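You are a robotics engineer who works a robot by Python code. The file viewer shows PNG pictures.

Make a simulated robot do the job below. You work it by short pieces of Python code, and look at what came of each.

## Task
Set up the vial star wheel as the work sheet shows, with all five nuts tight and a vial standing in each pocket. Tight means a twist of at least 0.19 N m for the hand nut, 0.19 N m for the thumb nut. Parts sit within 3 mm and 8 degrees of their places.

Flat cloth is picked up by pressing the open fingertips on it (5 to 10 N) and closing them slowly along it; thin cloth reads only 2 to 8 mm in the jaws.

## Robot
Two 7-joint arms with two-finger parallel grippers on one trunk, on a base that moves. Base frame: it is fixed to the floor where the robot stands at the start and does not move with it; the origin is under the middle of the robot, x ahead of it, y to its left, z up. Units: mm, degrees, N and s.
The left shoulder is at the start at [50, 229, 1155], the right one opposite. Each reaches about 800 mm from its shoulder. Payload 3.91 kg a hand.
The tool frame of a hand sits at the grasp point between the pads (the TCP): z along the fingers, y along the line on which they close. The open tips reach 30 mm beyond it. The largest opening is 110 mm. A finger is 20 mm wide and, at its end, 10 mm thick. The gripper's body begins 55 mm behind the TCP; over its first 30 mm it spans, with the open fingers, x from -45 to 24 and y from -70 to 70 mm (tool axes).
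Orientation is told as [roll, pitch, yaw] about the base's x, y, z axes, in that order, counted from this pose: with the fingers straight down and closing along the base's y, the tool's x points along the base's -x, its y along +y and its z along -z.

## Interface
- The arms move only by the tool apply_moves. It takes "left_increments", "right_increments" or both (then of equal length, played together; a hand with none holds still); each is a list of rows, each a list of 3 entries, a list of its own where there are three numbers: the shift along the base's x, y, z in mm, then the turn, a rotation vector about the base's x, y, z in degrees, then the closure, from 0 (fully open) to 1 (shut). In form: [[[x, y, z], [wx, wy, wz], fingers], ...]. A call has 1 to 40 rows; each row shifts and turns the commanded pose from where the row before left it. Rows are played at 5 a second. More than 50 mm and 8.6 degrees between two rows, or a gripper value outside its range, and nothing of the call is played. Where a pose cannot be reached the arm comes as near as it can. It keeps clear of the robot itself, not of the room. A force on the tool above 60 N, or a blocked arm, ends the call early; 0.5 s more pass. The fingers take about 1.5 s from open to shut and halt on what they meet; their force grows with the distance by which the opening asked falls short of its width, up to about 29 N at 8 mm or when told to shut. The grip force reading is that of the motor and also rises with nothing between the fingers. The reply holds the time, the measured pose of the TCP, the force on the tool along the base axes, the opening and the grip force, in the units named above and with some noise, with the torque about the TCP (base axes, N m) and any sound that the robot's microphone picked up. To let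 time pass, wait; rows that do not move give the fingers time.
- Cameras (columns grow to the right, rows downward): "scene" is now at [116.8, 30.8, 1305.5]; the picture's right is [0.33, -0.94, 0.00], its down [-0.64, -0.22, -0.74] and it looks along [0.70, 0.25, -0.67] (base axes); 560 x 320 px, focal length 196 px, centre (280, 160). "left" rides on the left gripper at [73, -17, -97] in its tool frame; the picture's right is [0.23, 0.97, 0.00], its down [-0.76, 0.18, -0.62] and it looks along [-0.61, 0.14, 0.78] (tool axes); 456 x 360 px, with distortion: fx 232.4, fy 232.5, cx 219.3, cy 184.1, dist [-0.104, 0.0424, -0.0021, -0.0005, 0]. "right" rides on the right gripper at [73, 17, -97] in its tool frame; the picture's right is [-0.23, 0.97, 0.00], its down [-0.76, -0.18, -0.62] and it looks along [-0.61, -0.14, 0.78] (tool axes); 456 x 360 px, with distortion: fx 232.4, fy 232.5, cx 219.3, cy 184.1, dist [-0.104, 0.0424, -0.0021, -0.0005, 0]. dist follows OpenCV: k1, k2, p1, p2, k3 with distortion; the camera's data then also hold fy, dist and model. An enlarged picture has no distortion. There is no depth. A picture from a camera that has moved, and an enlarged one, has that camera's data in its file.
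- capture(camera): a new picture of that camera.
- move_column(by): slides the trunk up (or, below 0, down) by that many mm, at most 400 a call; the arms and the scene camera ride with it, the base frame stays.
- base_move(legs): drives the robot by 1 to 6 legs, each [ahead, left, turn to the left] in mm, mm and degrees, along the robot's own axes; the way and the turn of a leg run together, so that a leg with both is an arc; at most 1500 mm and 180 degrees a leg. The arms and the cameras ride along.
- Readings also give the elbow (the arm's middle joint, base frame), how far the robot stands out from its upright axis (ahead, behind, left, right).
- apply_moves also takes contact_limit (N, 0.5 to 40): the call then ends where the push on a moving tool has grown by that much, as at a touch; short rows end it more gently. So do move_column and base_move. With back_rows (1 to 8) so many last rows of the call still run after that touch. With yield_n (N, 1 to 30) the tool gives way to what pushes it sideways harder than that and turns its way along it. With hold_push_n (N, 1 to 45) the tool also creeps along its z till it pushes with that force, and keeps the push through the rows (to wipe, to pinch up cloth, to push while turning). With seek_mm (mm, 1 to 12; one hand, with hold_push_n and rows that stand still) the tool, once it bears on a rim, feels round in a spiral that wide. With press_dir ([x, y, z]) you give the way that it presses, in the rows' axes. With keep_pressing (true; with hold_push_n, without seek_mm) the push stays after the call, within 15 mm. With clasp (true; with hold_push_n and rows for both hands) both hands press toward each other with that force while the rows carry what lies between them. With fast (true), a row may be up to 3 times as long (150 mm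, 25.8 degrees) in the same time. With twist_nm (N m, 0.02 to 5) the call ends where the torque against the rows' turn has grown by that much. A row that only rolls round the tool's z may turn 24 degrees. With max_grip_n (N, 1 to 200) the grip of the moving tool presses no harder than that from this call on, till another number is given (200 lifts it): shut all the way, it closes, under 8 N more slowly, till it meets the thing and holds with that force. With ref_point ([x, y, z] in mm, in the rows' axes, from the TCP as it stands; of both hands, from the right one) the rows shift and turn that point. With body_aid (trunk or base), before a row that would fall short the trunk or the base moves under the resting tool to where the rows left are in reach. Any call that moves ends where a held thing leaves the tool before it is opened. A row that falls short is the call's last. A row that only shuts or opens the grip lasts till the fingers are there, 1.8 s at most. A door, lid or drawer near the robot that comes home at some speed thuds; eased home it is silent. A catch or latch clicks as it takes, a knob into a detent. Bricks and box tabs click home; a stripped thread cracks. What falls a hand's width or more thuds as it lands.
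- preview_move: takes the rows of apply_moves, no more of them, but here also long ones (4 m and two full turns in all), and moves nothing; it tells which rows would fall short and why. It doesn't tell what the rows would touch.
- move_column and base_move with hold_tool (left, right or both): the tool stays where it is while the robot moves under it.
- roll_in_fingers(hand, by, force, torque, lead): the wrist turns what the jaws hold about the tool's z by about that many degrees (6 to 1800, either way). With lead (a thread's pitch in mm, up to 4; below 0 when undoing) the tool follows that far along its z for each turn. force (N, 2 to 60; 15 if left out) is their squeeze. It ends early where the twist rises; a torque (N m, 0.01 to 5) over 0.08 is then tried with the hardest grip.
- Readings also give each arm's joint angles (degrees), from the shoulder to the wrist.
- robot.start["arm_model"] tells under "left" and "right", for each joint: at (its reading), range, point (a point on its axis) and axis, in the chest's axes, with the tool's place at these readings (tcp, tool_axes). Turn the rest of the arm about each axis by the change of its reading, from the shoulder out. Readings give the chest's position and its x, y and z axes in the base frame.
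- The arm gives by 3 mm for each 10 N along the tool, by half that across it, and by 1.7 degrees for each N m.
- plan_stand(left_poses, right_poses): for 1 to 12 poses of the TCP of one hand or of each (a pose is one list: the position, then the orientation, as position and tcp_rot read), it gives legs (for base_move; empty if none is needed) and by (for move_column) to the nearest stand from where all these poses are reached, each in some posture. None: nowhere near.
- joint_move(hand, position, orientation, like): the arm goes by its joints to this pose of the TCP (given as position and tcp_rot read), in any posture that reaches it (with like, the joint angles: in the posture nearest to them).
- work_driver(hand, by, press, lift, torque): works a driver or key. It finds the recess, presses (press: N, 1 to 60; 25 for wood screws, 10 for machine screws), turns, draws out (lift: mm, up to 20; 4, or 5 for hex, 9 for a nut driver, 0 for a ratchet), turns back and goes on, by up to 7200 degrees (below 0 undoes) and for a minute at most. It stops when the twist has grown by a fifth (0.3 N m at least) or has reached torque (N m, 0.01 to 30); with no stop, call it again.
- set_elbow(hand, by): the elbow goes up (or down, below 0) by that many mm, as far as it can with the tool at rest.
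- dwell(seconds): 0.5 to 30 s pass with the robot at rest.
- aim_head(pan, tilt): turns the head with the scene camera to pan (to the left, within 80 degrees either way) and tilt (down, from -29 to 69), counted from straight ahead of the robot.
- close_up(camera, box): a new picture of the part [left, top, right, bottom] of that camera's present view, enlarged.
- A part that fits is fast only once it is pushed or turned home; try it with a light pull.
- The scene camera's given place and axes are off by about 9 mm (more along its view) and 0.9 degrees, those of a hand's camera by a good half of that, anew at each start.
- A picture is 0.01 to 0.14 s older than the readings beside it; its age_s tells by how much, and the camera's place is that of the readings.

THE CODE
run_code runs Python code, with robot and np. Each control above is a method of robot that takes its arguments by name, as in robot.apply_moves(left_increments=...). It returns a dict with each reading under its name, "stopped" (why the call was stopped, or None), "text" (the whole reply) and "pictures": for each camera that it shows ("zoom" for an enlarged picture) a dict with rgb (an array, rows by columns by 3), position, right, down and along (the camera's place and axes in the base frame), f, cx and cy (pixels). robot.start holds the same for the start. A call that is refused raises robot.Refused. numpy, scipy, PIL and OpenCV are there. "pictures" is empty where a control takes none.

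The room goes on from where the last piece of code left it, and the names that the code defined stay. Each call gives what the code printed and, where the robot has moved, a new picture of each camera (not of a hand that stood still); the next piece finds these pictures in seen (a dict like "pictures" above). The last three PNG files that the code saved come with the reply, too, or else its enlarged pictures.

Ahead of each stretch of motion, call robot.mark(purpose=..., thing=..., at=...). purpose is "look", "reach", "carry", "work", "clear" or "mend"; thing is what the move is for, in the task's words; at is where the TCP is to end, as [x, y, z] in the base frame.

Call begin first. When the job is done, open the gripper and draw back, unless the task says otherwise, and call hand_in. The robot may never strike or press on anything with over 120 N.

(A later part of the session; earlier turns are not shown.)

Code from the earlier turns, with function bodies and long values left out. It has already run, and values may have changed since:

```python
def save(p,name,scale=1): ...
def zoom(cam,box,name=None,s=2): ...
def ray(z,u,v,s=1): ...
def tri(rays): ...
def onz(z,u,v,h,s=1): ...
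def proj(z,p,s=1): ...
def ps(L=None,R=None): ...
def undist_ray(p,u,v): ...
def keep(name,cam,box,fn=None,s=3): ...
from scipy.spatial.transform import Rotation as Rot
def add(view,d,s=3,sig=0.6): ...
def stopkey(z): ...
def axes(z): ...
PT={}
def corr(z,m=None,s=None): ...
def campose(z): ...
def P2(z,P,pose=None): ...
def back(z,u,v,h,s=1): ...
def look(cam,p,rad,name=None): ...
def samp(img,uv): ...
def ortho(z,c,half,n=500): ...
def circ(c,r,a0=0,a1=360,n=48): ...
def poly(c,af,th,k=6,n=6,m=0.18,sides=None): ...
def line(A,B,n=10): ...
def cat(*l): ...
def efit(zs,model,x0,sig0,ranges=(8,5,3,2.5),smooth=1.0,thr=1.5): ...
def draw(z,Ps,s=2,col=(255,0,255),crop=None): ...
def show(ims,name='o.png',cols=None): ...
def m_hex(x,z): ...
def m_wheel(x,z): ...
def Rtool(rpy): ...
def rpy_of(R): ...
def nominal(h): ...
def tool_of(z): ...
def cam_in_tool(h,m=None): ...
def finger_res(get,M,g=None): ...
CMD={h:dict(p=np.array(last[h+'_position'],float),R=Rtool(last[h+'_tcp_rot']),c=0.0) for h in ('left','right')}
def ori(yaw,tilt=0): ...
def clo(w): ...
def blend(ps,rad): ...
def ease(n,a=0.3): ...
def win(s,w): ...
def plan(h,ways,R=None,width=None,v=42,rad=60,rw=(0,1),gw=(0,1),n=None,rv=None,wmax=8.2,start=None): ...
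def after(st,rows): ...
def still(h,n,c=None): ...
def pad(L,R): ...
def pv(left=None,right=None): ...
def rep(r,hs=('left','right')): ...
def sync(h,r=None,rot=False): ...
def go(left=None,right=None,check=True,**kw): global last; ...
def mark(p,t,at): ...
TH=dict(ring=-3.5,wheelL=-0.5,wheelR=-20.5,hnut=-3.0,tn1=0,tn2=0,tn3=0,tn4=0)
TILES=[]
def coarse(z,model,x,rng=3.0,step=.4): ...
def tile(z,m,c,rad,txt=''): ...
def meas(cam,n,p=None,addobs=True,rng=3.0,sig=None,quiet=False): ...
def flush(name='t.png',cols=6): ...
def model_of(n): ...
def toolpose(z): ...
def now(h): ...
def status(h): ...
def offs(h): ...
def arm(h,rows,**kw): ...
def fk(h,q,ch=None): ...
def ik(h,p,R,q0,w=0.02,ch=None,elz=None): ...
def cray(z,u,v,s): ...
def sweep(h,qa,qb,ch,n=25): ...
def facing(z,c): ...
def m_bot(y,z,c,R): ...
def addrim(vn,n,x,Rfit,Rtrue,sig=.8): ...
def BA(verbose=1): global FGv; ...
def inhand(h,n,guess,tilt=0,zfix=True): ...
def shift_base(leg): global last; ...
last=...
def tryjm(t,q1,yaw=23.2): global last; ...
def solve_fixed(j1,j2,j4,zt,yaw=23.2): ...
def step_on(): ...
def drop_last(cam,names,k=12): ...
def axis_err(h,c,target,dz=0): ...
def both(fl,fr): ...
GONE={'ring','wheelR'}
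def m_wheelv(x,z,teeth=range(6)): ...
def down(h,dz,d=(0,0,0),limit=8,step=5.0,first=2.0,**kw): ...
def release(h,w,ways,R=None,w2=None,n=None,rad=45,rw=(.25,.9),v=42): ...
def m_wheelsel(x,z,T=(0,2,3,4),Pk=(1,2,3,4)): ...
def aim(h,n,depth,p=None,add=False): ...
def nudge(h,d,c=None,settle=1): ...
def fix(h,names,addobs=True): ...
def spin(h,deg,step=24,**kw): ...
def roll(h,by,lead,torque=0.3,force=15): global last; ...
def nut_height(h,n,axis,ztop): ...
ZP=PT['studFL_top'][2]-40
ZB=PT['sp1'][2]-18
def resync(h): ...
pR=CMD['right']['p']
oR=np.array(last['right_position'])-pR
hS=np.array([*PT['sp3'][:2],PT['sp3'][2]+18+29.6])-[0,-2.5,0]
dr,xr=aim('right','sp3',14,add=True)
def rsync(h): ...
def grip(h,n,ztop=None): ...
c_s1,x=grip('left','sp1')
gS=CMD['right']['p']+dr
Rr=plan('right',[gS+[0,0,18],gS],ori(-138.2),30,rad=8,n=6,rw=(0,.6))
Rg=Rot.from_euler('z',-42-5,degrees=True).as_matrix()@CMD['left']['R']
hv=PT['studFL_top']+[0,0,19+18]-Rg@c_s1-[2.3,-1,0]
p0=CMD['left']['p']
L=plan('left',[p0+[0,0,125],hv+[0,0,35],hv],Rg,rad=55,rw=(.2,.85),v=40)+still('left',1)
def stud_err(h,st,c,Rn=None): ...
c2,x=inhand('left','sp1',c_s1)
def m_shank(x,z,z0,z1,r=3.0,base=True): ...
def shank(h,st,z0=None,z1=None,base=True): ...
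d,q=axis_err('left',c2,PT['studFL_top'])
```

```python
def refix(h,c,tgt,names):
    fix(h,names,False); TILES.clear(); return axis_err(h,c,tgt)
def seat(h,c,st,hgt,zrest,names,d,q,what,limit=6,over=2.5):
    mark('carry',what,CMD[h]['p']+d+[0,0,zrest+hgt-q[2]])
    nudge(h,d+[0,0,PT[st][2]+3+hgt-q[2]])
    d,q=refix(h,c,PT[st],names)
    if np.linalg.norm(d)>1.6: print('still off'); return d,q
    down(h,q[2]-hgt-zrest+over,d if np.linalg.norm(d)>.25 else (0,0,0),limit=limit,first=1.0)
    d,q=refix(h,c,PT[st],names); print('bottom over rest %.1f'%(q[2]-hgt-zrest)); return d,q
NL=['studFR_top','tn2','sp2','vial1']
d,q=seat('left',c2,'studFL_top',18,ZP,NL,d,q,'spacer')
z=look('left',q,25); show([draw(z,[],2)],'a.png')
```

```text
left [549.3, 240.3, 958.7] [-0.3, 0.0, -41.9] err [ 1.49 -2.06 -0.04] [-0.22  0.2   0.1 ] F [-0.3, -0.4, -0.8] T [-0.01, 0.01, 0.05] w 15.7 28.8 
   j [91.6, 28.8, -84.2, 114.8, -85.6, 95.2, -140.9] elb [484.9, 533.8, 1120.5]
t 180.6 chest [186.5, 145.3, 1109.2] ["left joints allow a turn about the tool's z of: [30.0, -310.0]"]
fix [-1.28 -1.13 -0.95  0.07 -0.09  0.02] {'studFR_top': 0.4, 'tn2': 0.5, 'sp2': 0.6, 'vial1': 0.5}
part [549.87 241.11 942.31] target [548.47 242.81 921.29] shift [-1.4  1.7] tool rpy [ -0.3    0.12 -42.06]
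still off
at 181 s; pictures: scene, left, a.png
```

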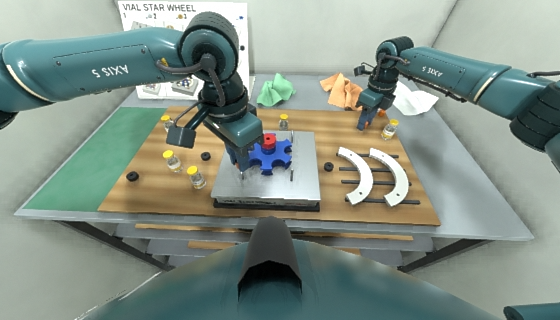

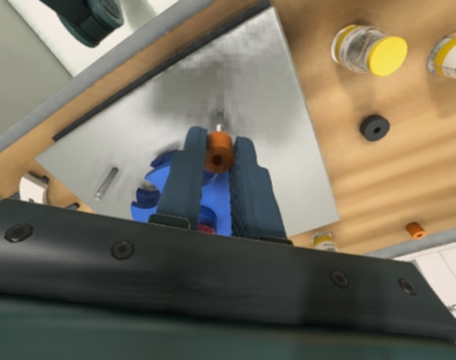

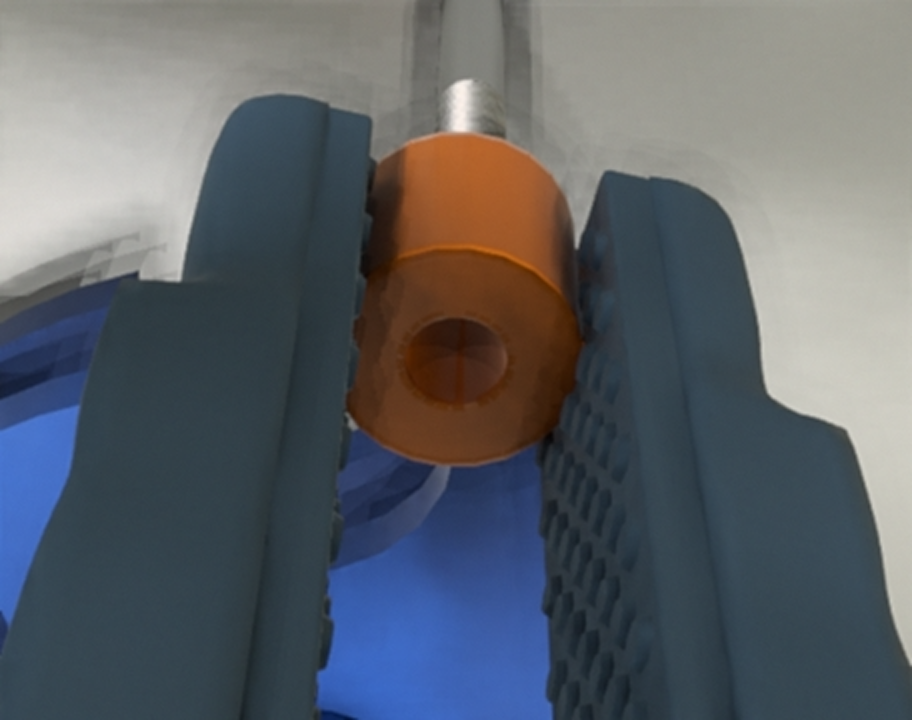

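```python
mark('carry','spacer',CMD['left']['p']+d+[0,0,ZP+18-q[2]])
nudge('left',d+[0,0,-1.5])
d,q=refix('left',c2,PT['studFL_top'],NL)
if np.linalg.norm(d)<1.2:
    down('left',q[2]-18-ZP+2.5,d if np.linalg.norm(d)>.3 else (0,0,0),limit=6,first=0.5)
    d,q=refix('left',c2,PT['studFL_top'],NL); print('bottom over plate',q[2]-18-ZP)
z=look('left',q,30); show([draw(z,[],2)],'a.png')
```

```text
left [548.1, 243.0, 957.0] [-0.3, -0.1, -41.9] err [ 1.69 -1.05 -0.24] [-0.29  0.13  0.1 ] F [-0.5, -0.9, -0.5] T [-0.02, 0.0, -0.02] w 15.7 28.9 
   j [91.4, 29.3, -84.3, 115.3, -85.9, 95.0, -140.8] elb [483.7, 533.0, 1119.3]
t 181.1 chest [186.6, 145.4, 1109.2] ["left joints allow a turn about the tool's z of: [30.0, -310.0]"]
fix [ 0.96 -0.04 -0.38  0.05 -0.07  0.11] {'studFR_top': 0.3, 'tn2': 0.7, 'sp2': 0.5, 'vial1': 0.6}
part [549.11 243.13 940.38] target [548.47 242.81 921.29] shift [-0.65 -0.32] tool rpy [ -0.28   0.09 -42.02]
preview 13 every row is in reach
left [548.0, 242.8, 913.8] [-0.3, -0.1, -41.9] err [ 2.24 -0.94  0.15] [-0.29  0.13  0.1 ] F [-0.4, 0.6, 2.3] T [0.03, 0.04, 0.0] w 15.7 29.0 
   j [87.2, 29.5, -87.8, 115.7, -91.6, 91.6, -141.0] elb [483.6, 535.3, 1096.2]
t 183.9 chest [186.4, 145.3, 1109.3] ["left joints allow a turn about the tool's z of: [30.0, -310.0]"]
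went 43.2 of 43.6
skip studFR_top n=9/24 inl=6 med=0.70
fix [ 0.19  1.12 -0.33  0.01 -0.06  0.05] {'tn2': 0.8, 'sp2': 0.4, 'vial1': 0.3}
part [549.21 243.35 898.81] target [548.47 242.81 921.29] shift [-0.74 -0.54] tool rpy [ -0.29   0.05 -42.02]
bottom over plate -0.489299063451881
at 184 s; pictures: scene, left, a.png
```

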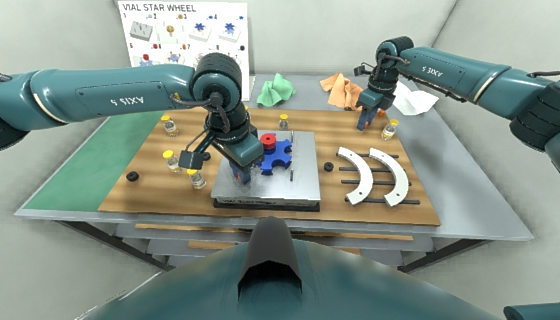

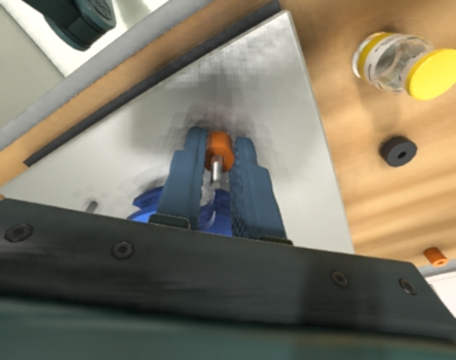

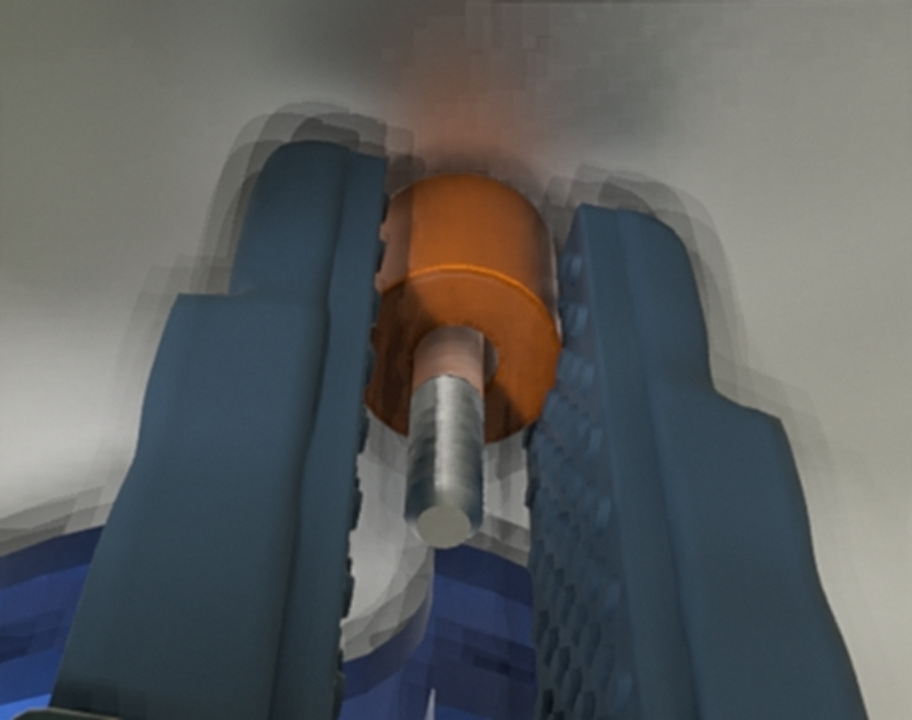

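```python
def tail(h,c,dzs=(6,4,2.5,1)): return [[[0,0,-float(a)],[0,0,0],c] for a in dzs]+[[[0,0,0],[0,0,0],c]]
TL=13.5
def route(h,ways,R=None,width=None,start=None,n=None,**kw):
    """flowing path that ends with a slow straight bit downward"""
    ways=[np.array(w,float) for w in ways]; ways[-1]=ways[-1]+[0,0,TL]
    rows=plan(h,ways,R,width,start=start,n=n,**kw); return rows+tail(h,rows[-1][2])
def leave(h,w,ways,R=None,w2=None,rad=45,rw=(.2,.9),**kw):
    rows=[[[0,0,0],[0,0,0],clo(w)]]; st=after(CMD[h],rows)
    return rows+route(h,ways,R,w2,start=st,rad=rad,rw=rw,gw=(.3,.8),**kw)
OFF={'left':np.array([2.3,-0.8,0]),'right':np.array([0,-2.3,0])}
d,x=aim('right','sp3',14)
mark('reach','spacer',CMD['right']['p'])
if np.linalg.norm(d)>2.5: nudge('right',d)
c_s3,x=grip('right','sp3'); flush()
CMD['left']['R']=Rtool([-0.3,0.05,-41.95])
pL=CMD['left']['p']; R2=ori(41.6,18); f2=np.array([np.cos(np.radians(41.6)),np.sin(np.radians(41.6)),0])
g2=np.array([*PT['sp2'][:2],ZB+6.5])+2*f2-R2@[0,0,29.6]
L=leave('left',27,[pL+[0,0,95],g2+[-10,-8,125]-OFF['left'],g2+[0,0,30]-OFF['left']],R2,32)
Rg=CMD['right']['R']; p0=CMD['right']['p']
hv=PT['studFR_top']+[0,0,6+18]-Rg@c_s3-OFF['right']
Rr=route('right',[p0+[0,0,140],hv+[0,0,45],hv],Rg,rad=55)
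print(len(L),len(Rr))
mark('carry','spacer',hv); go(L,Rr)
```

```text
right sp3 [796.65 -95.81 849.39   8.84   3.51] d [0.38 0.93] n=56/56 inl=48 med=0.31
   shift [-0.41  0.95  2.6 ] tool [   0.24   -0.2  -138.05]
right [796.7, -96.2, 865.9] [0.4, -0.4, -138.1] err [-0.55 -3.14 -0.04] [-0.56  0.03  0.1 ] F [0.4, 0.1, -0.5] T [-0.04, -0.02, 0.03] w 30.3 0.1 
   j [83.2, 37.4, -87.9, 62.3, -94.2, 86.0, -11.8] elb [529.3, -228.7, 1077.4]
t 184.5 chest [186.4, 145.3, 1109.2] ["right joints allow a turn about the tool's z of: [180.0, -160.0]"]
right [796.5, -96.0, 866.1] [0.4, -0.3, -138.0] err [-0.75 -2.94  0.16] [-0.5  -0.04  0.2 ] F [-1.0, 0.5, 0.2] T [0.02, -0.03, 0.01] w 15.8 29.2 
   j [83.2, 37.4, -87.8, 62.4, -94.2, 86.0, -11.8] elb [529.3, -228.7, 1077.4]
t 185.0 chest [186.5, 145.3, 1109.2] ["right joints allow a turn about the tool's z of: [180.0, -160.0]"]
right sp3 [796.54 -97.37 849.39   8.85   3.55] d [-0.46 -0.37] n=51/56 inl=42 med=0.45
   in tool [-0.64  0.04 15.9 ]
26 21
preview 26 every row is in reach
left [839.6, 403.6, 895.6] [0.0, -17.8, 41.7] err [ 2.23  2.52 -0.47] [-0.13  0.15  0.1 ] F [0.1, 0.1, 0.0] T [0.01, -0.01, 0.02] w 31.8 0.0 
   j [87.1, 15.1, -90.9, 43.9, -107.2, 79.6, -112.8] elb [514.8, 463.6, 1097.1]
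right [547.2, 136.2, 959.6] [0.4, -0.4, -138.1] err [-0.8  -2.21 -1.61] [-0.56  0.03  0.1 ] F [-0.3, -0.2, -0.4] T [0.01, 0.05, -0.02] w 15.7 29.2 
   j [93.7, 24.5, -86.2, 114.5, -84.7, 93.8, 53.5] elb [556.6, -162.8, 1129.3]
t 190.3 chest [186.8, 145.6, 1110.2] ["left joints allow a turn about the tool's z of: [60.0, -290.0]", "right joints allow a turn about the tool's z of: [120.0, -220.0]"]
at 190 s; pictures: scene, right, left, t.png
```

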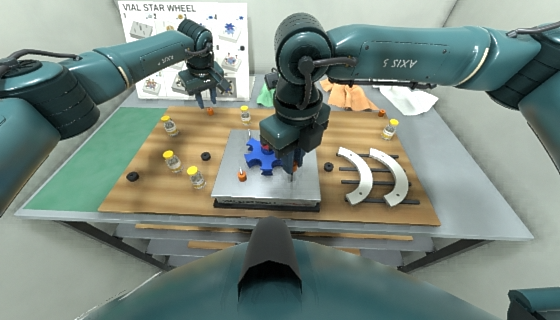

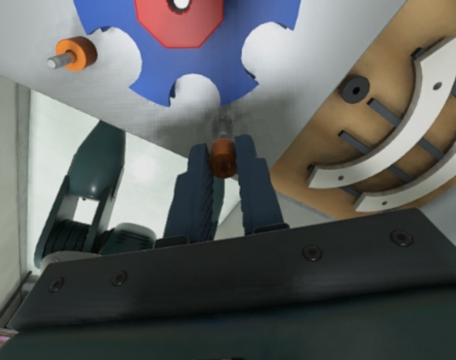

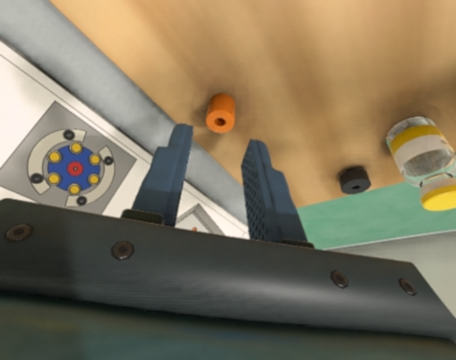

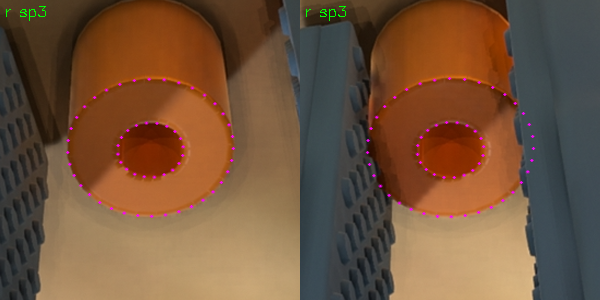

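```python
fix('right',['studFL_top','tn3','g1a','g1b','g2a'])
c3,x=inhand('right','sp3',[-0.7,0,16.3])
y=shank('right','studFR_top',z1=ZP+20)
d,q=axis_err('right',c3,PT['studFR_top']); flush(cols=4)
```

```text
fix [-0.55 -0.26 -0.28  0.    0.01 -0.02] {'studFL_top': 0.1, 'tn3': 0.3, 'g1a': 0.3, 'g1b': 0.1, 'g2a': 0.3}
right sp3 [546.91 135.27 943.31   8.92   3.58] d [-0.12 -0.13] n=49/56 inl=40 med=0.41
   in tool [-0.88  0.02 16.3 ]
shank [547.57 135.72   2.88] d [0.02 0.07] n=33/36 inl=29 med=0.25
part [546.91 135.27 943.31] target [547.55 135.65 921.31] shift [0.64 0.38] tool rpy [   0.27   -0.18 -138.14]
at 190 s; pictures: t.png
```

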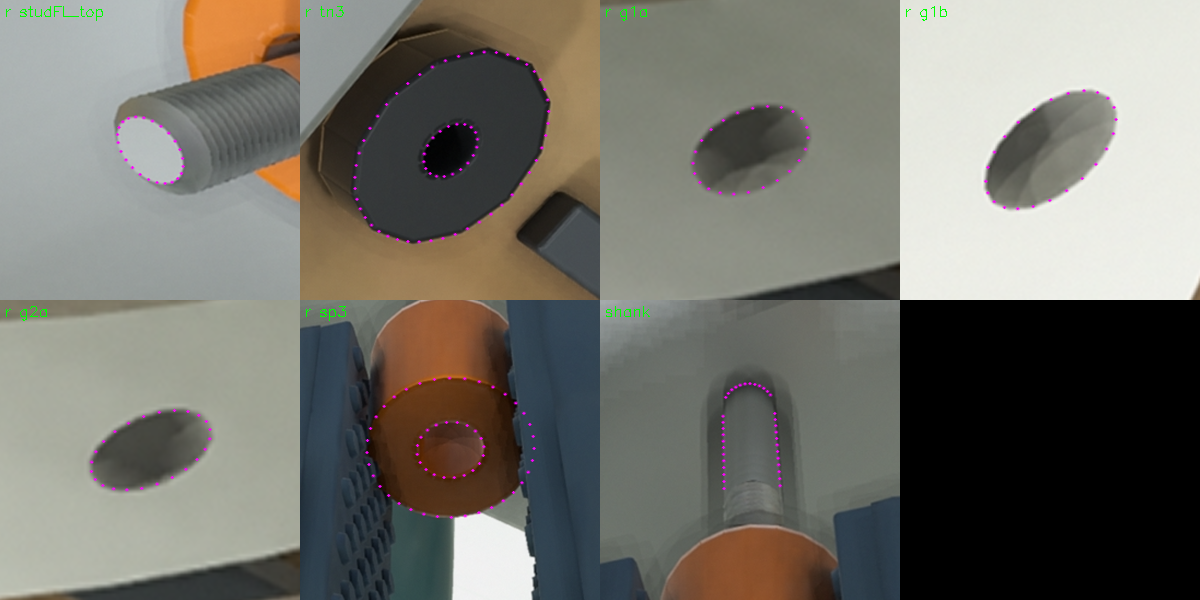

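```python
mark('carry','spacer',CMD['right']['p']+d+[0,0,ZP+18-q[2]])
down('right',q[2]-18-ZP+2.5,d,limit=6,first=1.0)
d,q=refix('right',c3,PT['studFR_top'],['studFL_top','tn3','g1a','g1b']); print('bottom over plate',q[2]-18-ZP)
z=look('right',q,30); show([draw(z,[],2)],'a.png')
fix('left',['sp2','tn4','vial3']); x=meas('left','sp2',addobs=False); p,Rt=now('left')
d2=np.array([x[0],x[1],ZB+6.5])+2*f2-(p+Rt@[0,0,29.6]); print(d2); flush()
```

```text
preview 12 every row is in reach
STOPPED: stopped in row 12 (right hand): the force on the tool changed by as much as was asked; the commanded pose now lies on the row's line, as far along as the tool got
right [547.2, 135.2, 915.1] [0.4, -0.4, -138.1] err [-1.43 -3.6   0.4 ] [-0.56  0.03  0.1 ] F [-0.5, -0.3, 0.8] T [0.01, 0.02, -0.02] w 15.7 29.3 
   j [89.3, 24.7, -90.0, 114.8, -90.6, 90.3, 53.4] elb [557.6, -161.8, 1107.7]
t 193.4 chest [186.8, 145.6, 1110.1] ["right joints allow a turn about the tool's z of: [120.0, -220.0]", "stopped in row 12 (right hand): the force on the tool changed by as much as was asked; the commanded pose now lies on the row's line, as far along as the tool got"]
went 44.5 of 46.5
skip studFL_top n=0/24 inl=0 med=nan
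skip g1b n=0/24 inl=0 med=nan
fix [-0.21 -0.18  0.11  0.01 -0.01  0.01] {'tn3': 0.3, 'g1a': 0.3}
part [547.76 135.07 899.42] target [547.55 135.65 921.31] shift [-0.21  0.58] tool rpy [   0.28   -0.24 -138.09]
bottom over plate 0.12910441205497136
skip vial3 n=24/40 inl=19 med=0.35
fix [ 0.25 -0.62  0.05  0.   -0.01  0.03] {'sp2': 0.8, 'tn4': 0.5}
left sp2 [845.11 405.05 849.38   9.16   3.51] d [0.09 0.03] n=56/56 inl=44 med=0.62
[  0.22  -1.51 -30.08]
at 193 s; pictures: scene, right, a.png, t.png
```

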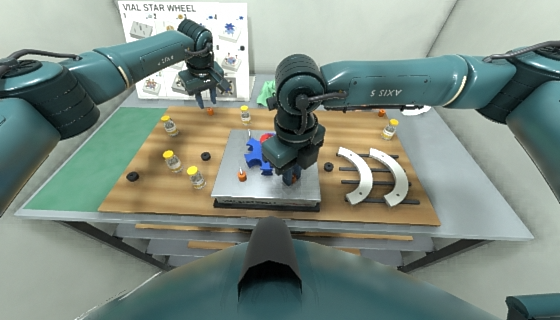

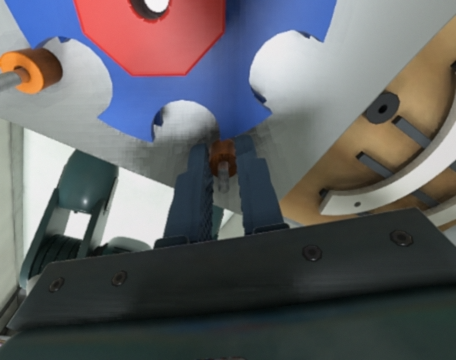

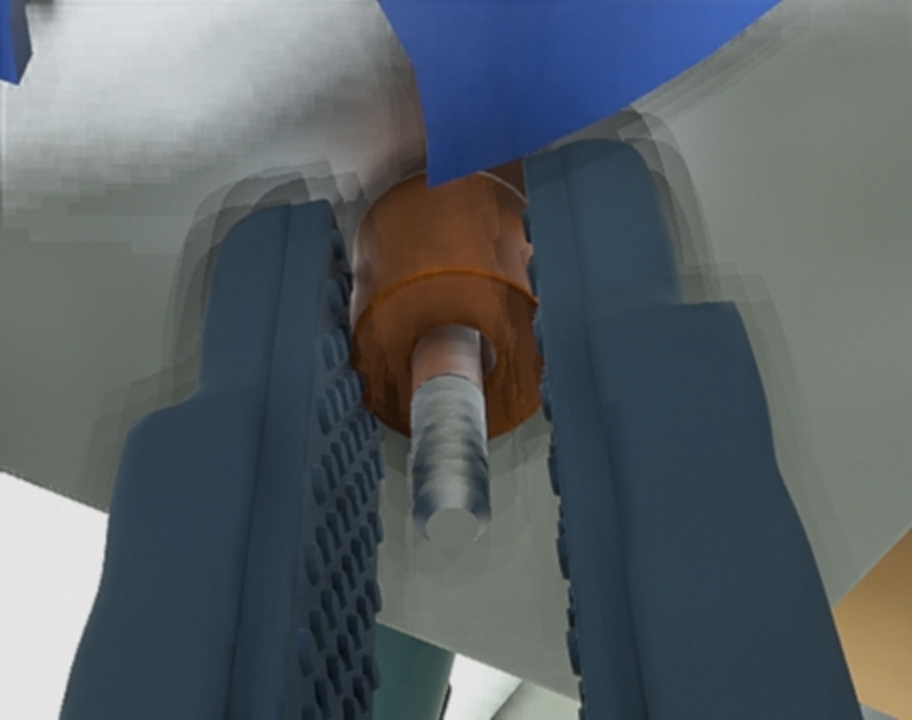

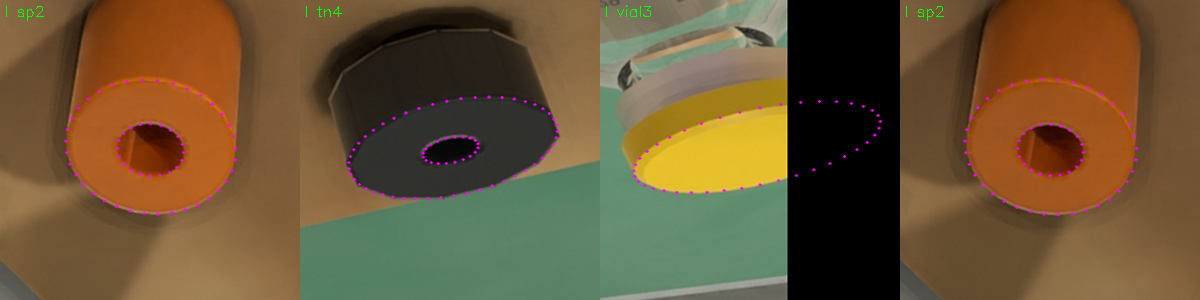

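```python
CMD['right']['R']=Rtool([0.3,-0.3,-138.1])
pR=CMD['right']['p']; R4=ori(-42.4,14); f4=np.array([np.cos(np.radians(-42.4)),np.sin(np.radians(-42.4)),0])
g4=np.array([*PT['sp4'][:2],ZB+6])+1.7*f4-R4@[0,0,29.6]
Rr=leave('right',27,[pR+[0,0,100],g4+[-10,8,125]-OFF['right'],g4+[0,0,30]-OFF['right']],R4,32,rw=(.13,.95))
gS=CMD['left']['p']+d2
L=plan('left',[gS+[0,0,18],gS],None,30,rad=8,n=6)+still('left',1,clo(30))
mark('reach','spacer',gS); go(L,Rr)
fix('left',['sp2','tn4'],False); x=meas('left','sp2',addobs=False); p,Rt=now('left')
d2=np.array([x[0],x[1],ZB+6.5])+2*f2-(p+Rt@[0,0,29.6]); print(d2)
x=meas('right','sp4'); p,Rt=now('right'); d4=np.array([x[0],x[1],ZB+6])+1.7*f4-(p+Rt@[0,0,29.6]); print(d4); flush()
```

```text
preview 26 every row is in reach
left [840.9, 401.1, 866.4] [0.1, -17.8, 41.7] err [3.31 1.53 0.41] [-0.06  0.21  0.13] F [-0.7, -0.3, 0.3] T [-0.01, 0.02, -0.02] w 29.7 0.2 
   j [84.5, 14.1, -91.5, 41.9, -107.9, 76.9, -112.8] elb [513.3, 458.6, 1075.1]
right [855.5, -168.1, 896.0] [0.0, -13.8, -42.4] err [ 0.14 -3.37 -0.14] [ 0.13  0.15 -0.  ] F [0.2, 0.5, 1.5] T [-0.01, 0.02, 0.0] w 31.8 0.0 
   j [88.4, 36.0, -92.6, 50.8, -101.1, 80.2, -116.3] elb [533.1, -222.4, 1097.9]
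t 198.7 chest [186.2, 145.1, 1106.9] ["left joints allow a turn about the tool's z of: [60.0, -290.0]", "right joints allow a turn about the tool's z of: [290.0, -50.0]"]
fix [ 0.85 -0.71 -0.86 -0.01  0.01  0.04] {'sp2': 1.7, 'tn4': 0.8}
left sp2 [845.4  405.45 849.38   9.01   3.54] d [0.38 0.43] n=49/56 inl=45 med=0.16
[-0.5  -0.37  0.1 ]
right sp4 [ 858.79 -170.92  849.4     9.04    3.48] d [-0.6  -0.21] n=56/56 inl=45 med=0.49
[ -0.17   2.23 -29.31]
at 199 s; pictures: scene, right, left, t.png
```

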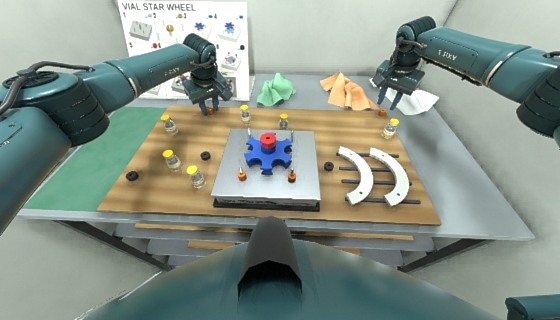

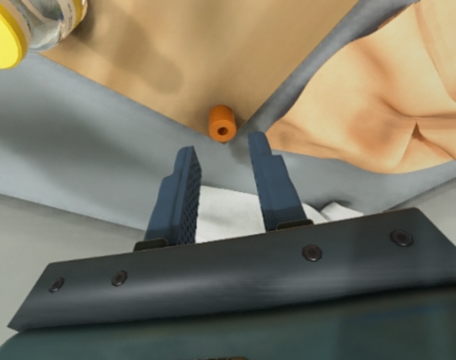

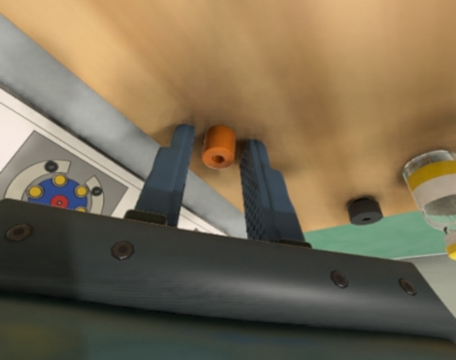

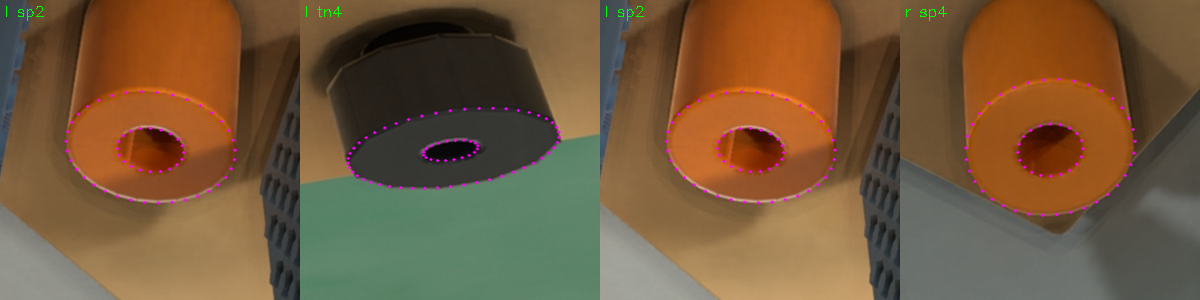

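```python
z=look('right',[880,-150,828],40); c0=dict(seen['right'],cam='right')
mark('reach','spacer',CMD['left']['p'])
c_s2,x=grip('left','sp2'); print(last['left_position'][2]-849.4)
Rg=CMD['left']['R']; p0=CMD['left']['p']
hv=PT['studBL_top']+[0,0,7+18]-Rg@c_s2-OFF['left']
L=route('left',[p0+[-5,-5,140],hv+[0,0,45],hv],Rg,rad=55)
gS=CMD['right']['p']+d4
Rr=plan('right',[gS+[0,0,18],gS],None,29,rad=8,n=6,gw=(0,.5))
mark('carry','spacer',hv); go(L,Rr)
fix('left',['studBR_top','vial4','vial5','tn2','vial3','tn4'])
c2,x=inhand('left','sp2',c_s2)
y=shank('left','studBL_top',z0=ZP+8,z1=ZP+28,base=False)
d,q=axis_err('left',c2,PT['studBL_top']); flush(cols=5)
```

```text
left [840.9, 401.2, 866.4] [0.0, -17.8, 41.7] err [3.31 1.63 0.41] [-0.13  0.15  0.1 ] F [-0.1, 0.1, -0.7] T [-0.02, 0.01, 0.0] w 16.2 29.2 
   j [84.5, 14.1, -91.5, 41.9, -107.9, 76.9, -112.8] elb [513.3, 458.6, 1075.1]
t 199.5 chest [186.1, 145.1, 1106.9] ["left joints allow a turn about the tool's z of: [60.0, -290.0]"]
left sp2 [845.44 405.4  849.38   9.01   3.54] d [0.42 0.38] n=47/56 inl=38 med=0.21
   in tool [-1.04  0.   17.79]
17.0
preview 17 every row is in reach
left [663.2, 239.5, 963.7] [0.1, -17.8, 41.7] err [2.92 1.21 0.81] [-0.06  0.21  0.13] F [-0.4, 0.4, -0.3] T [0.01, -0.01, 0.01] w 16.2 29.0 
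   j [97.1, 18.1, -92.0, 95.2, -99.7, 96.7, -67.4] elb [507.4, 482.8, 1145.8]
right [854.5, -166.0, 867.9] [0.1, -13.7, -42.5] err [-0.69 -3.5   1.07] [ 0.27  0.16 -0.08] F [-0.9, 1.9, -0.2] T [0.02, 0.0, 0.01] w 28.9 0.0 
   j [85.5, 35.3, -92.9, 49.9, -101.7, 77.2, -115.7] elb [536.7, -217.8, 1087.7]
t 203.0 chest [186.1, 145.1, 1107.2] ["left joints allow a turn about the tool's z of: [100.0, -240.0]", "right joints allow a turn about the tool's z of: [290.0, -50.0]"]
skip studBR_top n=0/24 inl=0 med=nan
skip vial3 n=28/40 inl=20 med=0.56
skip tn4 n=11/68 inl=8 med=0.44
fix [-0.65  0.07 -1.37  0.02  0.   -0.02] {'vial4': 0.5, 'vial5': 0.5, 'tn2': 0.1}
left sp2 [667.24 244.41 946.93   8.85   3.52] d [-0.14 -0.08] n=51/56 inl=46 med=0.50
   in tool [-0.88  0.04 17.74]
shank [667.41 241.48   3.09] d [-0.02 -0.32] n=24/24 inl=20 med=0.42
part [667.24 244.41 946.93] target [667.43 241.79 921.29] shift [ 0.19 -2.62] tool rpy [  0.13 -17.79  41.55]
at 203 s; pictures: scene, right, left, t.png
```

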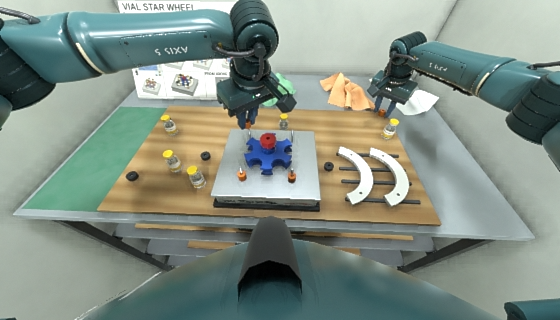

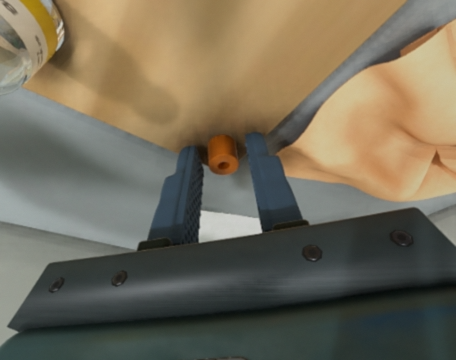

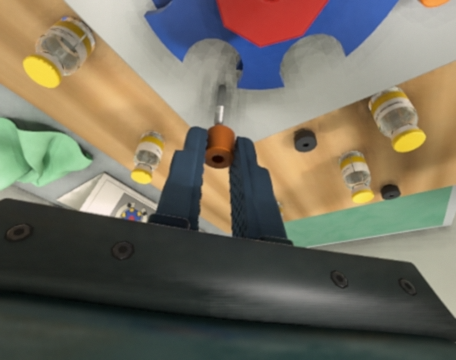

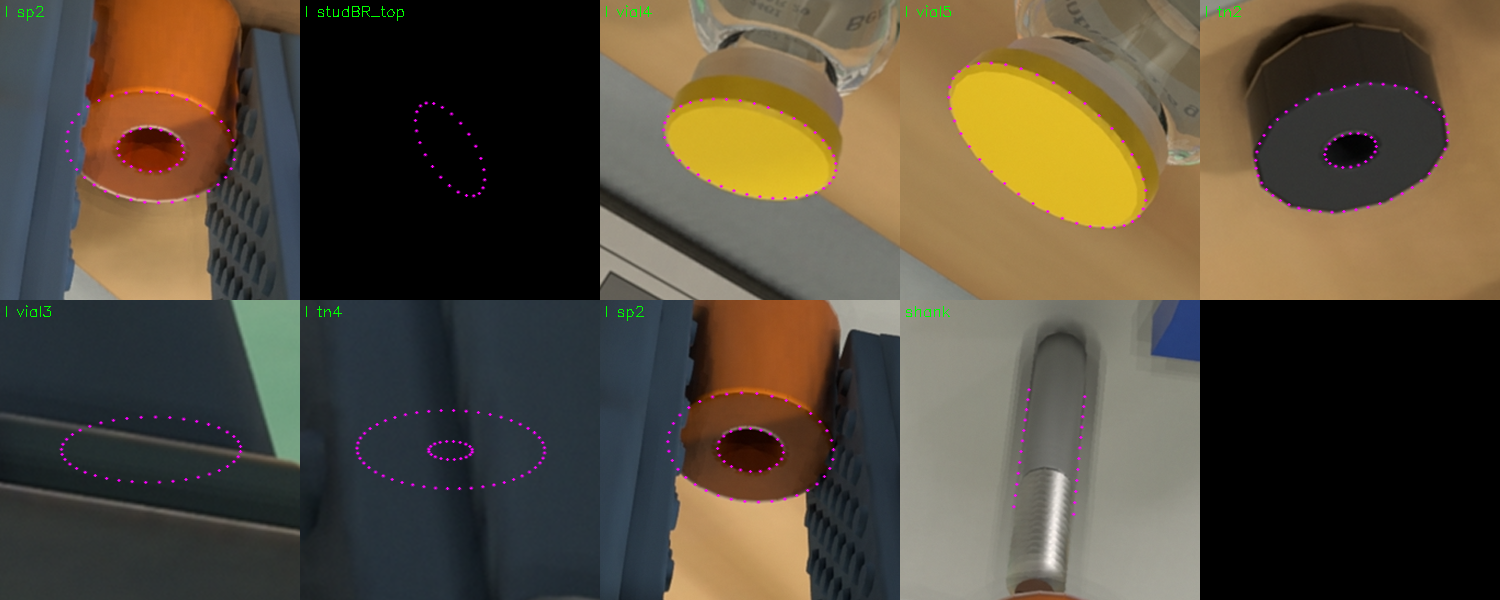

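```python
y=shank('left','studBL_top',z0=ZP+2,z1=ZP+30,base=True)
d=np.r_[(y[:2]+PT['studBL_top'][:2])/2-q[:2],0]; print(d)
mark('carry','spacer',CMD['left']['p']+d+[0,0,ZP+18-q[2]])
nudge('left',d+[0,0,PT['studBL_top'][2]+3+18-q[2]])
TILES.clear(); NL=['vial4','vial5','tn2','vial1','vial2']
d,q=refix('left',c2,PT['studBL_top'],NL); y=shank('left','studBL_top',z0=ZP+2,z1=ZP+26,base=True)
def scene_check(q,st,R=9):
    z=look('scene',q-[0,0,20],25); o,Rc=campose(z)
    m=lambda x,z:cat(circ([x[0],x[1],q[2]-18],R,facing(z,q)-70,facing(z,q)+70,20),circ([x[0],x[1],q[2]],R,0,360,24))
    a=efit(z,m,q[:2],[1,1],ranges=(4,3,2)); i1=efit.info
    m2=lambda x,z:m_shank(x,z,ZP+14,ZP+26,3,False); b=efit(z,m2,PT[st][:2],[.3,1],ranges=(3,2))
    print('scene: part',a,i1,'stud',b,efit.info,'diff',b-a); TILES.append(tile(z,cat(m(a,z),m2(b,z)),q-[0,0,20],24,'scene'))
scene_check(q,'studBL_top'); flush()
```

```text
shank [667.9  242.04   3.11] d [0.48 0.25] n=36/36 inl=28 med=0.42
[ 0.43 -2.5   0.  ]
left [661.9, 237.6, 958.2] [0.1, -17.8, 41.5] err [ 1.19  1.81 -0.06] [-0.06  0.21 -0.07] F [0.9, -0.4, 0.4] T [0.01, 0.03, -0.02] w 16.2 29.4 
   j [96.6, 17.5, -92.3, 95.0, -100.1, 96.3, -67.0] elb [510.6, 475.8, 1139.4]
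t 203.5 chest [186.3, 145.0, 1107.2] ["left joints allow a turn about the tool's z of: [100.0, -240.0]"]
fix [-0.08 -0.11  0.37 -0.   -0.01  0.05] {'vial4': 0.4, 'vial5': 0.2, 'tn2': 0.7, 'vial1': 0.4, 'vial2': 0.7}
part [667.32 241.13 941.51] target [667.43 241.79 921.29] shift [0.11 0.66] tool rpy [  0.2  -17.81  41.57]
shank [667.88 241.96   3.1 ] d [0.45 0.17] n=36/36 inl=32 med=0.39
scene: part [667.37 241.54] n=30/44 inl=26 med=0.26 stud [667.48 241.82] n=24/24 inl=24 med=0.59 diff [0.11 0.28]
at 204 s; pictures: scene, left, t.png
```

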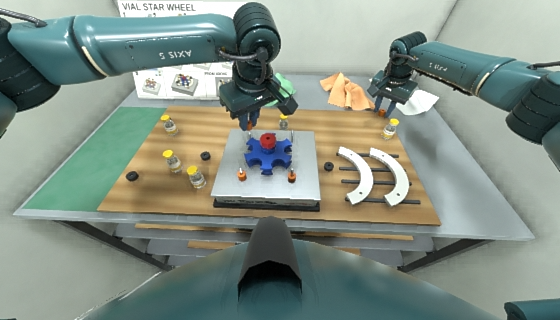

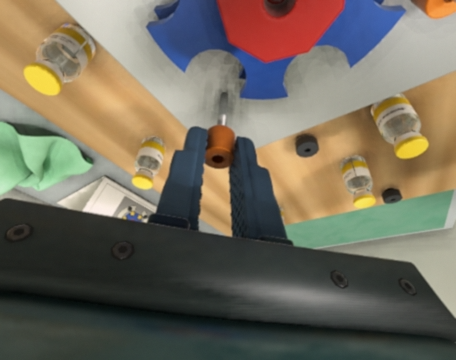

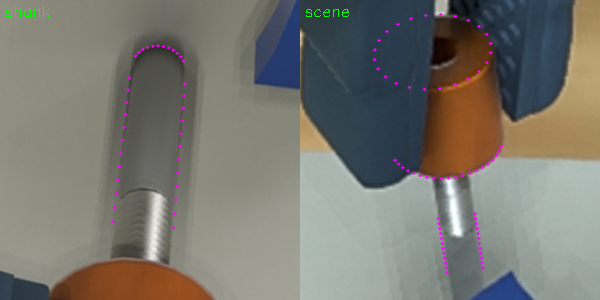

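```python
d=np.array([0.15,0.5,0])
down('left',q[2]-18-ZP+2.5,d,limit=6,first=0.7)
d,q=refix('left',c2,PT['studBL_top'],NL); print('bottom over plate',q[2]-18-ZP)
z=look('left',q,30); show([draw(z,[],2)],'a.png')
x=meas('right','sp4',addobs=False); p,Rt=now('right'); d4=np.array([x[0],x[1],ZB+6])+1.7*f4-(p+Rt@[0,0,29.6]); print(d4); TILES.clear()
```

```text
preview 12 every row is in reach
left [662.9, 238.2, 916.6] [0.0, -17.7, 41.7] err [2.04 1.91 3.06] [-0.2   0.22  0.1 ] F [-0.5, 0.2, 0.8] T [0.0, -0.01, -0.01] w 16.2 29.1 
   j [92.7, 17.6, -95.3, 95.3, -104.1, 92.7, -65.7] elb [508.4, 478.5, 1120.4]
t 206.1 chest [186.1, 145.1, 1107.2] ["left joints allow a turn about the tool's z of: [100.0, -250.0]"]
went 41.6 of 44.7
skip vial4 n=28/40 inl=23 med=0.13
skip vial5 n=22/40 inl=22 med=0.27
fix [-0.47 -0.36  0.82 -0.02  0.01 -0.03] {'tn2': 0.5, 'vial1': 0.6, 'vial2': 1.2}
part [667.7  242.97 898.96] target [667.43 241.79 921.29] shift [-0.28 -1.18] tool rpy [  0.04 -17.82  41.67]
bottom over plate -0.3339015953619082
right sp4 [ 859.71 -170.11  849.4     8.93    3.5 ] d [0.32 0.61] n=54/56 inl=42 med=0.42
[ 0.76 -1.29 -1.53]
at 206 s; pictures: scene, left, a.png
```

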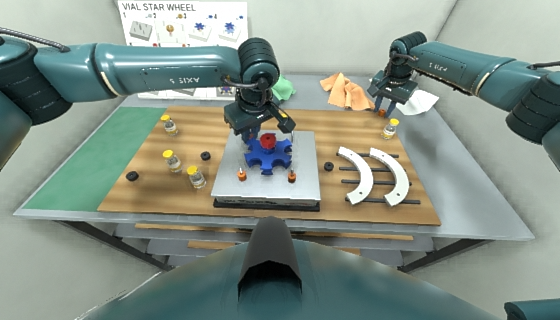

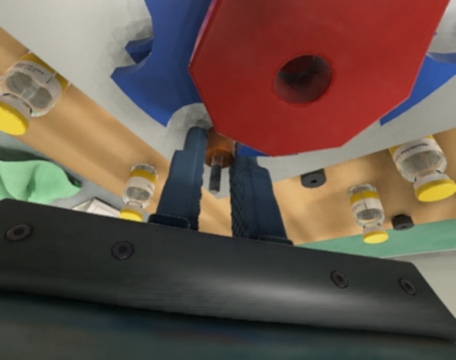

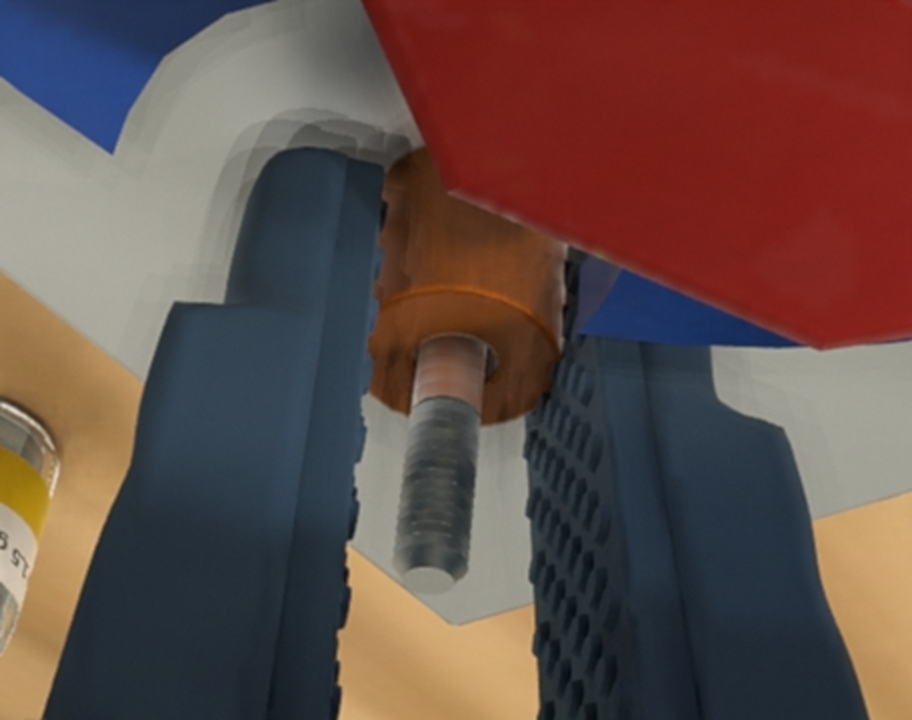

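```python
mark('reach','spacer',CMD['right']['p']+d4)
arm('right',[[[float(a) for a in d4],[0,0,0],CMD['right']['c']]],check=False)
c_s4,x=grip('right','sp4'); print(last['right_position'][2]-849.4)
def tn_angle(cam,n):
    x=meas(cam,n,addobs=False,quiet=True); z=meas.z; TILES.pop(); best=None
    m=lambda y,z:poly([y[0],y[1],x[2]],y[3],y[2],12,n=5,m=.15)
    for th in (0,10,20):
        y=efit(z,m,[x[0],x[1],th,23.8],[.3,.3,20,.3],ranges=(3,2)); s=float(efit.info.split('med=')[1])
        if best is None or s<best[0]: best=(s,y)
    y=best[1]; TILES.append(tile(z,m(y,z),x[:3],16,n)); print(n,'corner angle',y[2]%30,'af',y[3],best[0]); return y[2]%30
for n in ('tn1','tn2','tn3'): TH[n]=tn_angle('scene',n)
flush()
def flat_yaw(th,pref): return th+15+30*np.round((pref-th-15)/30)
CMD['left']['R']=Rtool([0.05,-17.78,41.68])
pL=CMD['left']['p']; yw=flat_yaw(TH['tn1'],25); hT=np.array([*PT['tn1'][:2],PT['tn1'][2]+22+29.6])-OFF['left']
L=leave('left',27,[pL+[0,0,95],hT+[0,0,115],hT],ori(yw),38,rw=(.2,.85))
Rg=CMD['right']['R']; p0=CMD['right']['p']
hv=PT['studBR_top']+[0,0,7+18]-Rg@c_s4-np.array([-0.3,-2.6,0])
Rr=route('right',[p0+[-5,5,145],hv+[0,0,45],hv],Rg,rad=55); print(len(L),len(Rr),yw)
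mark('carry','spacer',hv); go(L,Rr)
```

```text
right [857.9, -167.4, 866.6] [0.1, -13.7, -42.5] err [ 1.95 -3.61  1.3 ] [ 0.27  0.16 -0.08] F [-0.6, 0.1, -0.2] T [0.0, -0.01, 0.02] w 28.9 0.1 
   j [85.4, 34.9, -92.9, 48.9, -101.6, 77.0, -116.3] elb [534.2, -214.2, 1087.6]
t 206.7 chest [186.1, 145.1, 1107.2] ["right joints allow a turn about the tool's z of: [290.0, -50.0]"]
right [856.1, -165.8, 866.1] [0.1, -13.7, -42.5] err [ 0.15 -2.01  0.8 ] [ 0.27  0.16 -0.08] F [0.8, -0.3, 0.0] T [0.01, 0.02, 0.0] w 16.6 28.7 
   j [85.4, 34.9, -92.9, 49.0, -101.6, 77.0, -116.2] elb [534.3, -214.3, 1089.9]
t 207.2 chest [186.1, 145.1, 1107.2] ["right joints allow a turn about the tool's z of: [290.0, -50.0]"]
right sp4 [ 859.97 -168.45  849.4     8.79    3.49] d [0.58 2.26] n=53/56 inl=41 med=0.70
   in tool [-0.69 -0.04 17.18]
16.700000000000045
tn1 corner angle 24.56780612752722 af 24.13863152128465 0.23
tn2 corner angle 4.341516435322156 af 24.100017598708828 0.17
tn3 corner angle 27.19431009488001 af 24.011663190411845 0.14
21 21 39.56780612752722
preview 21 every row is in reach
left [571.3, 528.2, 899.4] [-0.1, 0.0, 39.5] err [2.02 0.82 0.18] [-0.08 -0.06 -0.07] F [0.2, 0.3, 0.0] T [-0.01, 0.0, 0.04] w 38.0 0.1 
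   j [85.9, 71.1, -89.2, 109.0, -92.2, 87.4, -107.6] elb [309.9, 676.3, 1103.0]
right [663.4, 136.1, 965.5] [0.1, -13.8, -42.5] err [ 0.12 -4.42  2.7 ] [ 0.21  0.08 -0.08] F [0.2, 0.9, 0.4] T [-0.01, -0.03, 0.02] w 16.5 29.2 
   j [96.2, 17.6, -90.8, 93.3, -95.7, 98.2, -57.6] elb [561.0, -127.7, 1143.3]
t 211.5 chest [187.0, 144.4, 1110.4] ["left joints allow a turn about the tool's z of: [60.0, -280.0]", "right joints allow a turn about the tool's z of: [230.0, -110.0]"]
at 212 s; pictures: scene, right, left, t.png
```

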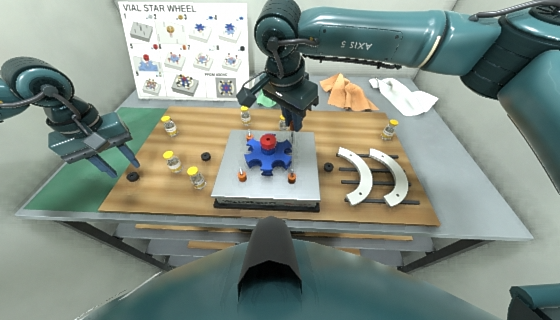

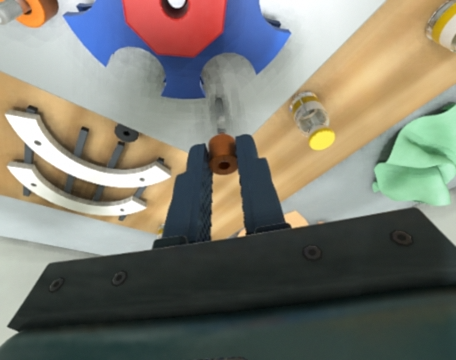

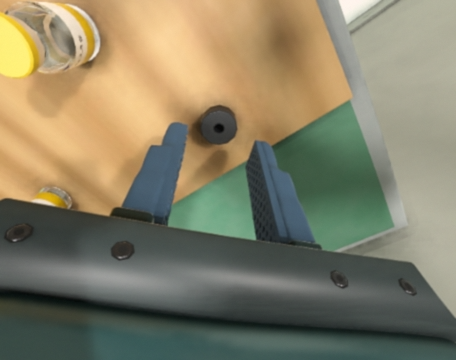

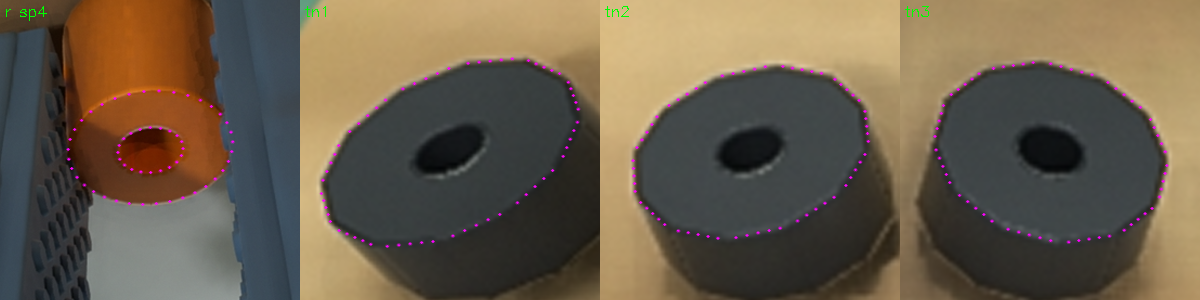

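```python
NR=['vial5','tn3','g1a','g1b','g2a','g2b']
fix('right',NR); c4,x=inhand('right','sp4',c_s4)
y=shank('right','studBR_top',z0=ZP+2,z1=ZP+28,base=True)
d,q=axis_err('right',c4,PT['studBR_top']); scene_check(q,'studBR_top'); flush(cols=5)
```

```text
fix [0.07 0.11 0.55 0.03 0.01 0.01] {'vial5': 0.0, 'tn3': 0.5, 'g1a': 0.4, 'g1b': 0.1, 'g2a': 0.3, 'g2b': 0.8}
right sp4 [666.98 133.06 947.45   8.87   3.51] d [ 0.09 -0.01] n=51/56 inl=47 med=0.42
   in tool [-0.76  0.01 17.2 ]
shank [666.71 134.51   3.08] d [ 0.2  -0.12] n=35/36 inl=21 med=0.40
part [666.98 133.06 947.45] target [666.51 134.63 921.29] shift [-0.47  1.57] tool rpy [  0.02 -13.75 -42.54]
scene: part [667.45 132.62] n=29/44 inl=20 med=0.50 stud [666.53 134.71] n=24/24 inl=23 med=0.27 diff [-0.92  2.09]
at 212 s; pictures: t.png
```

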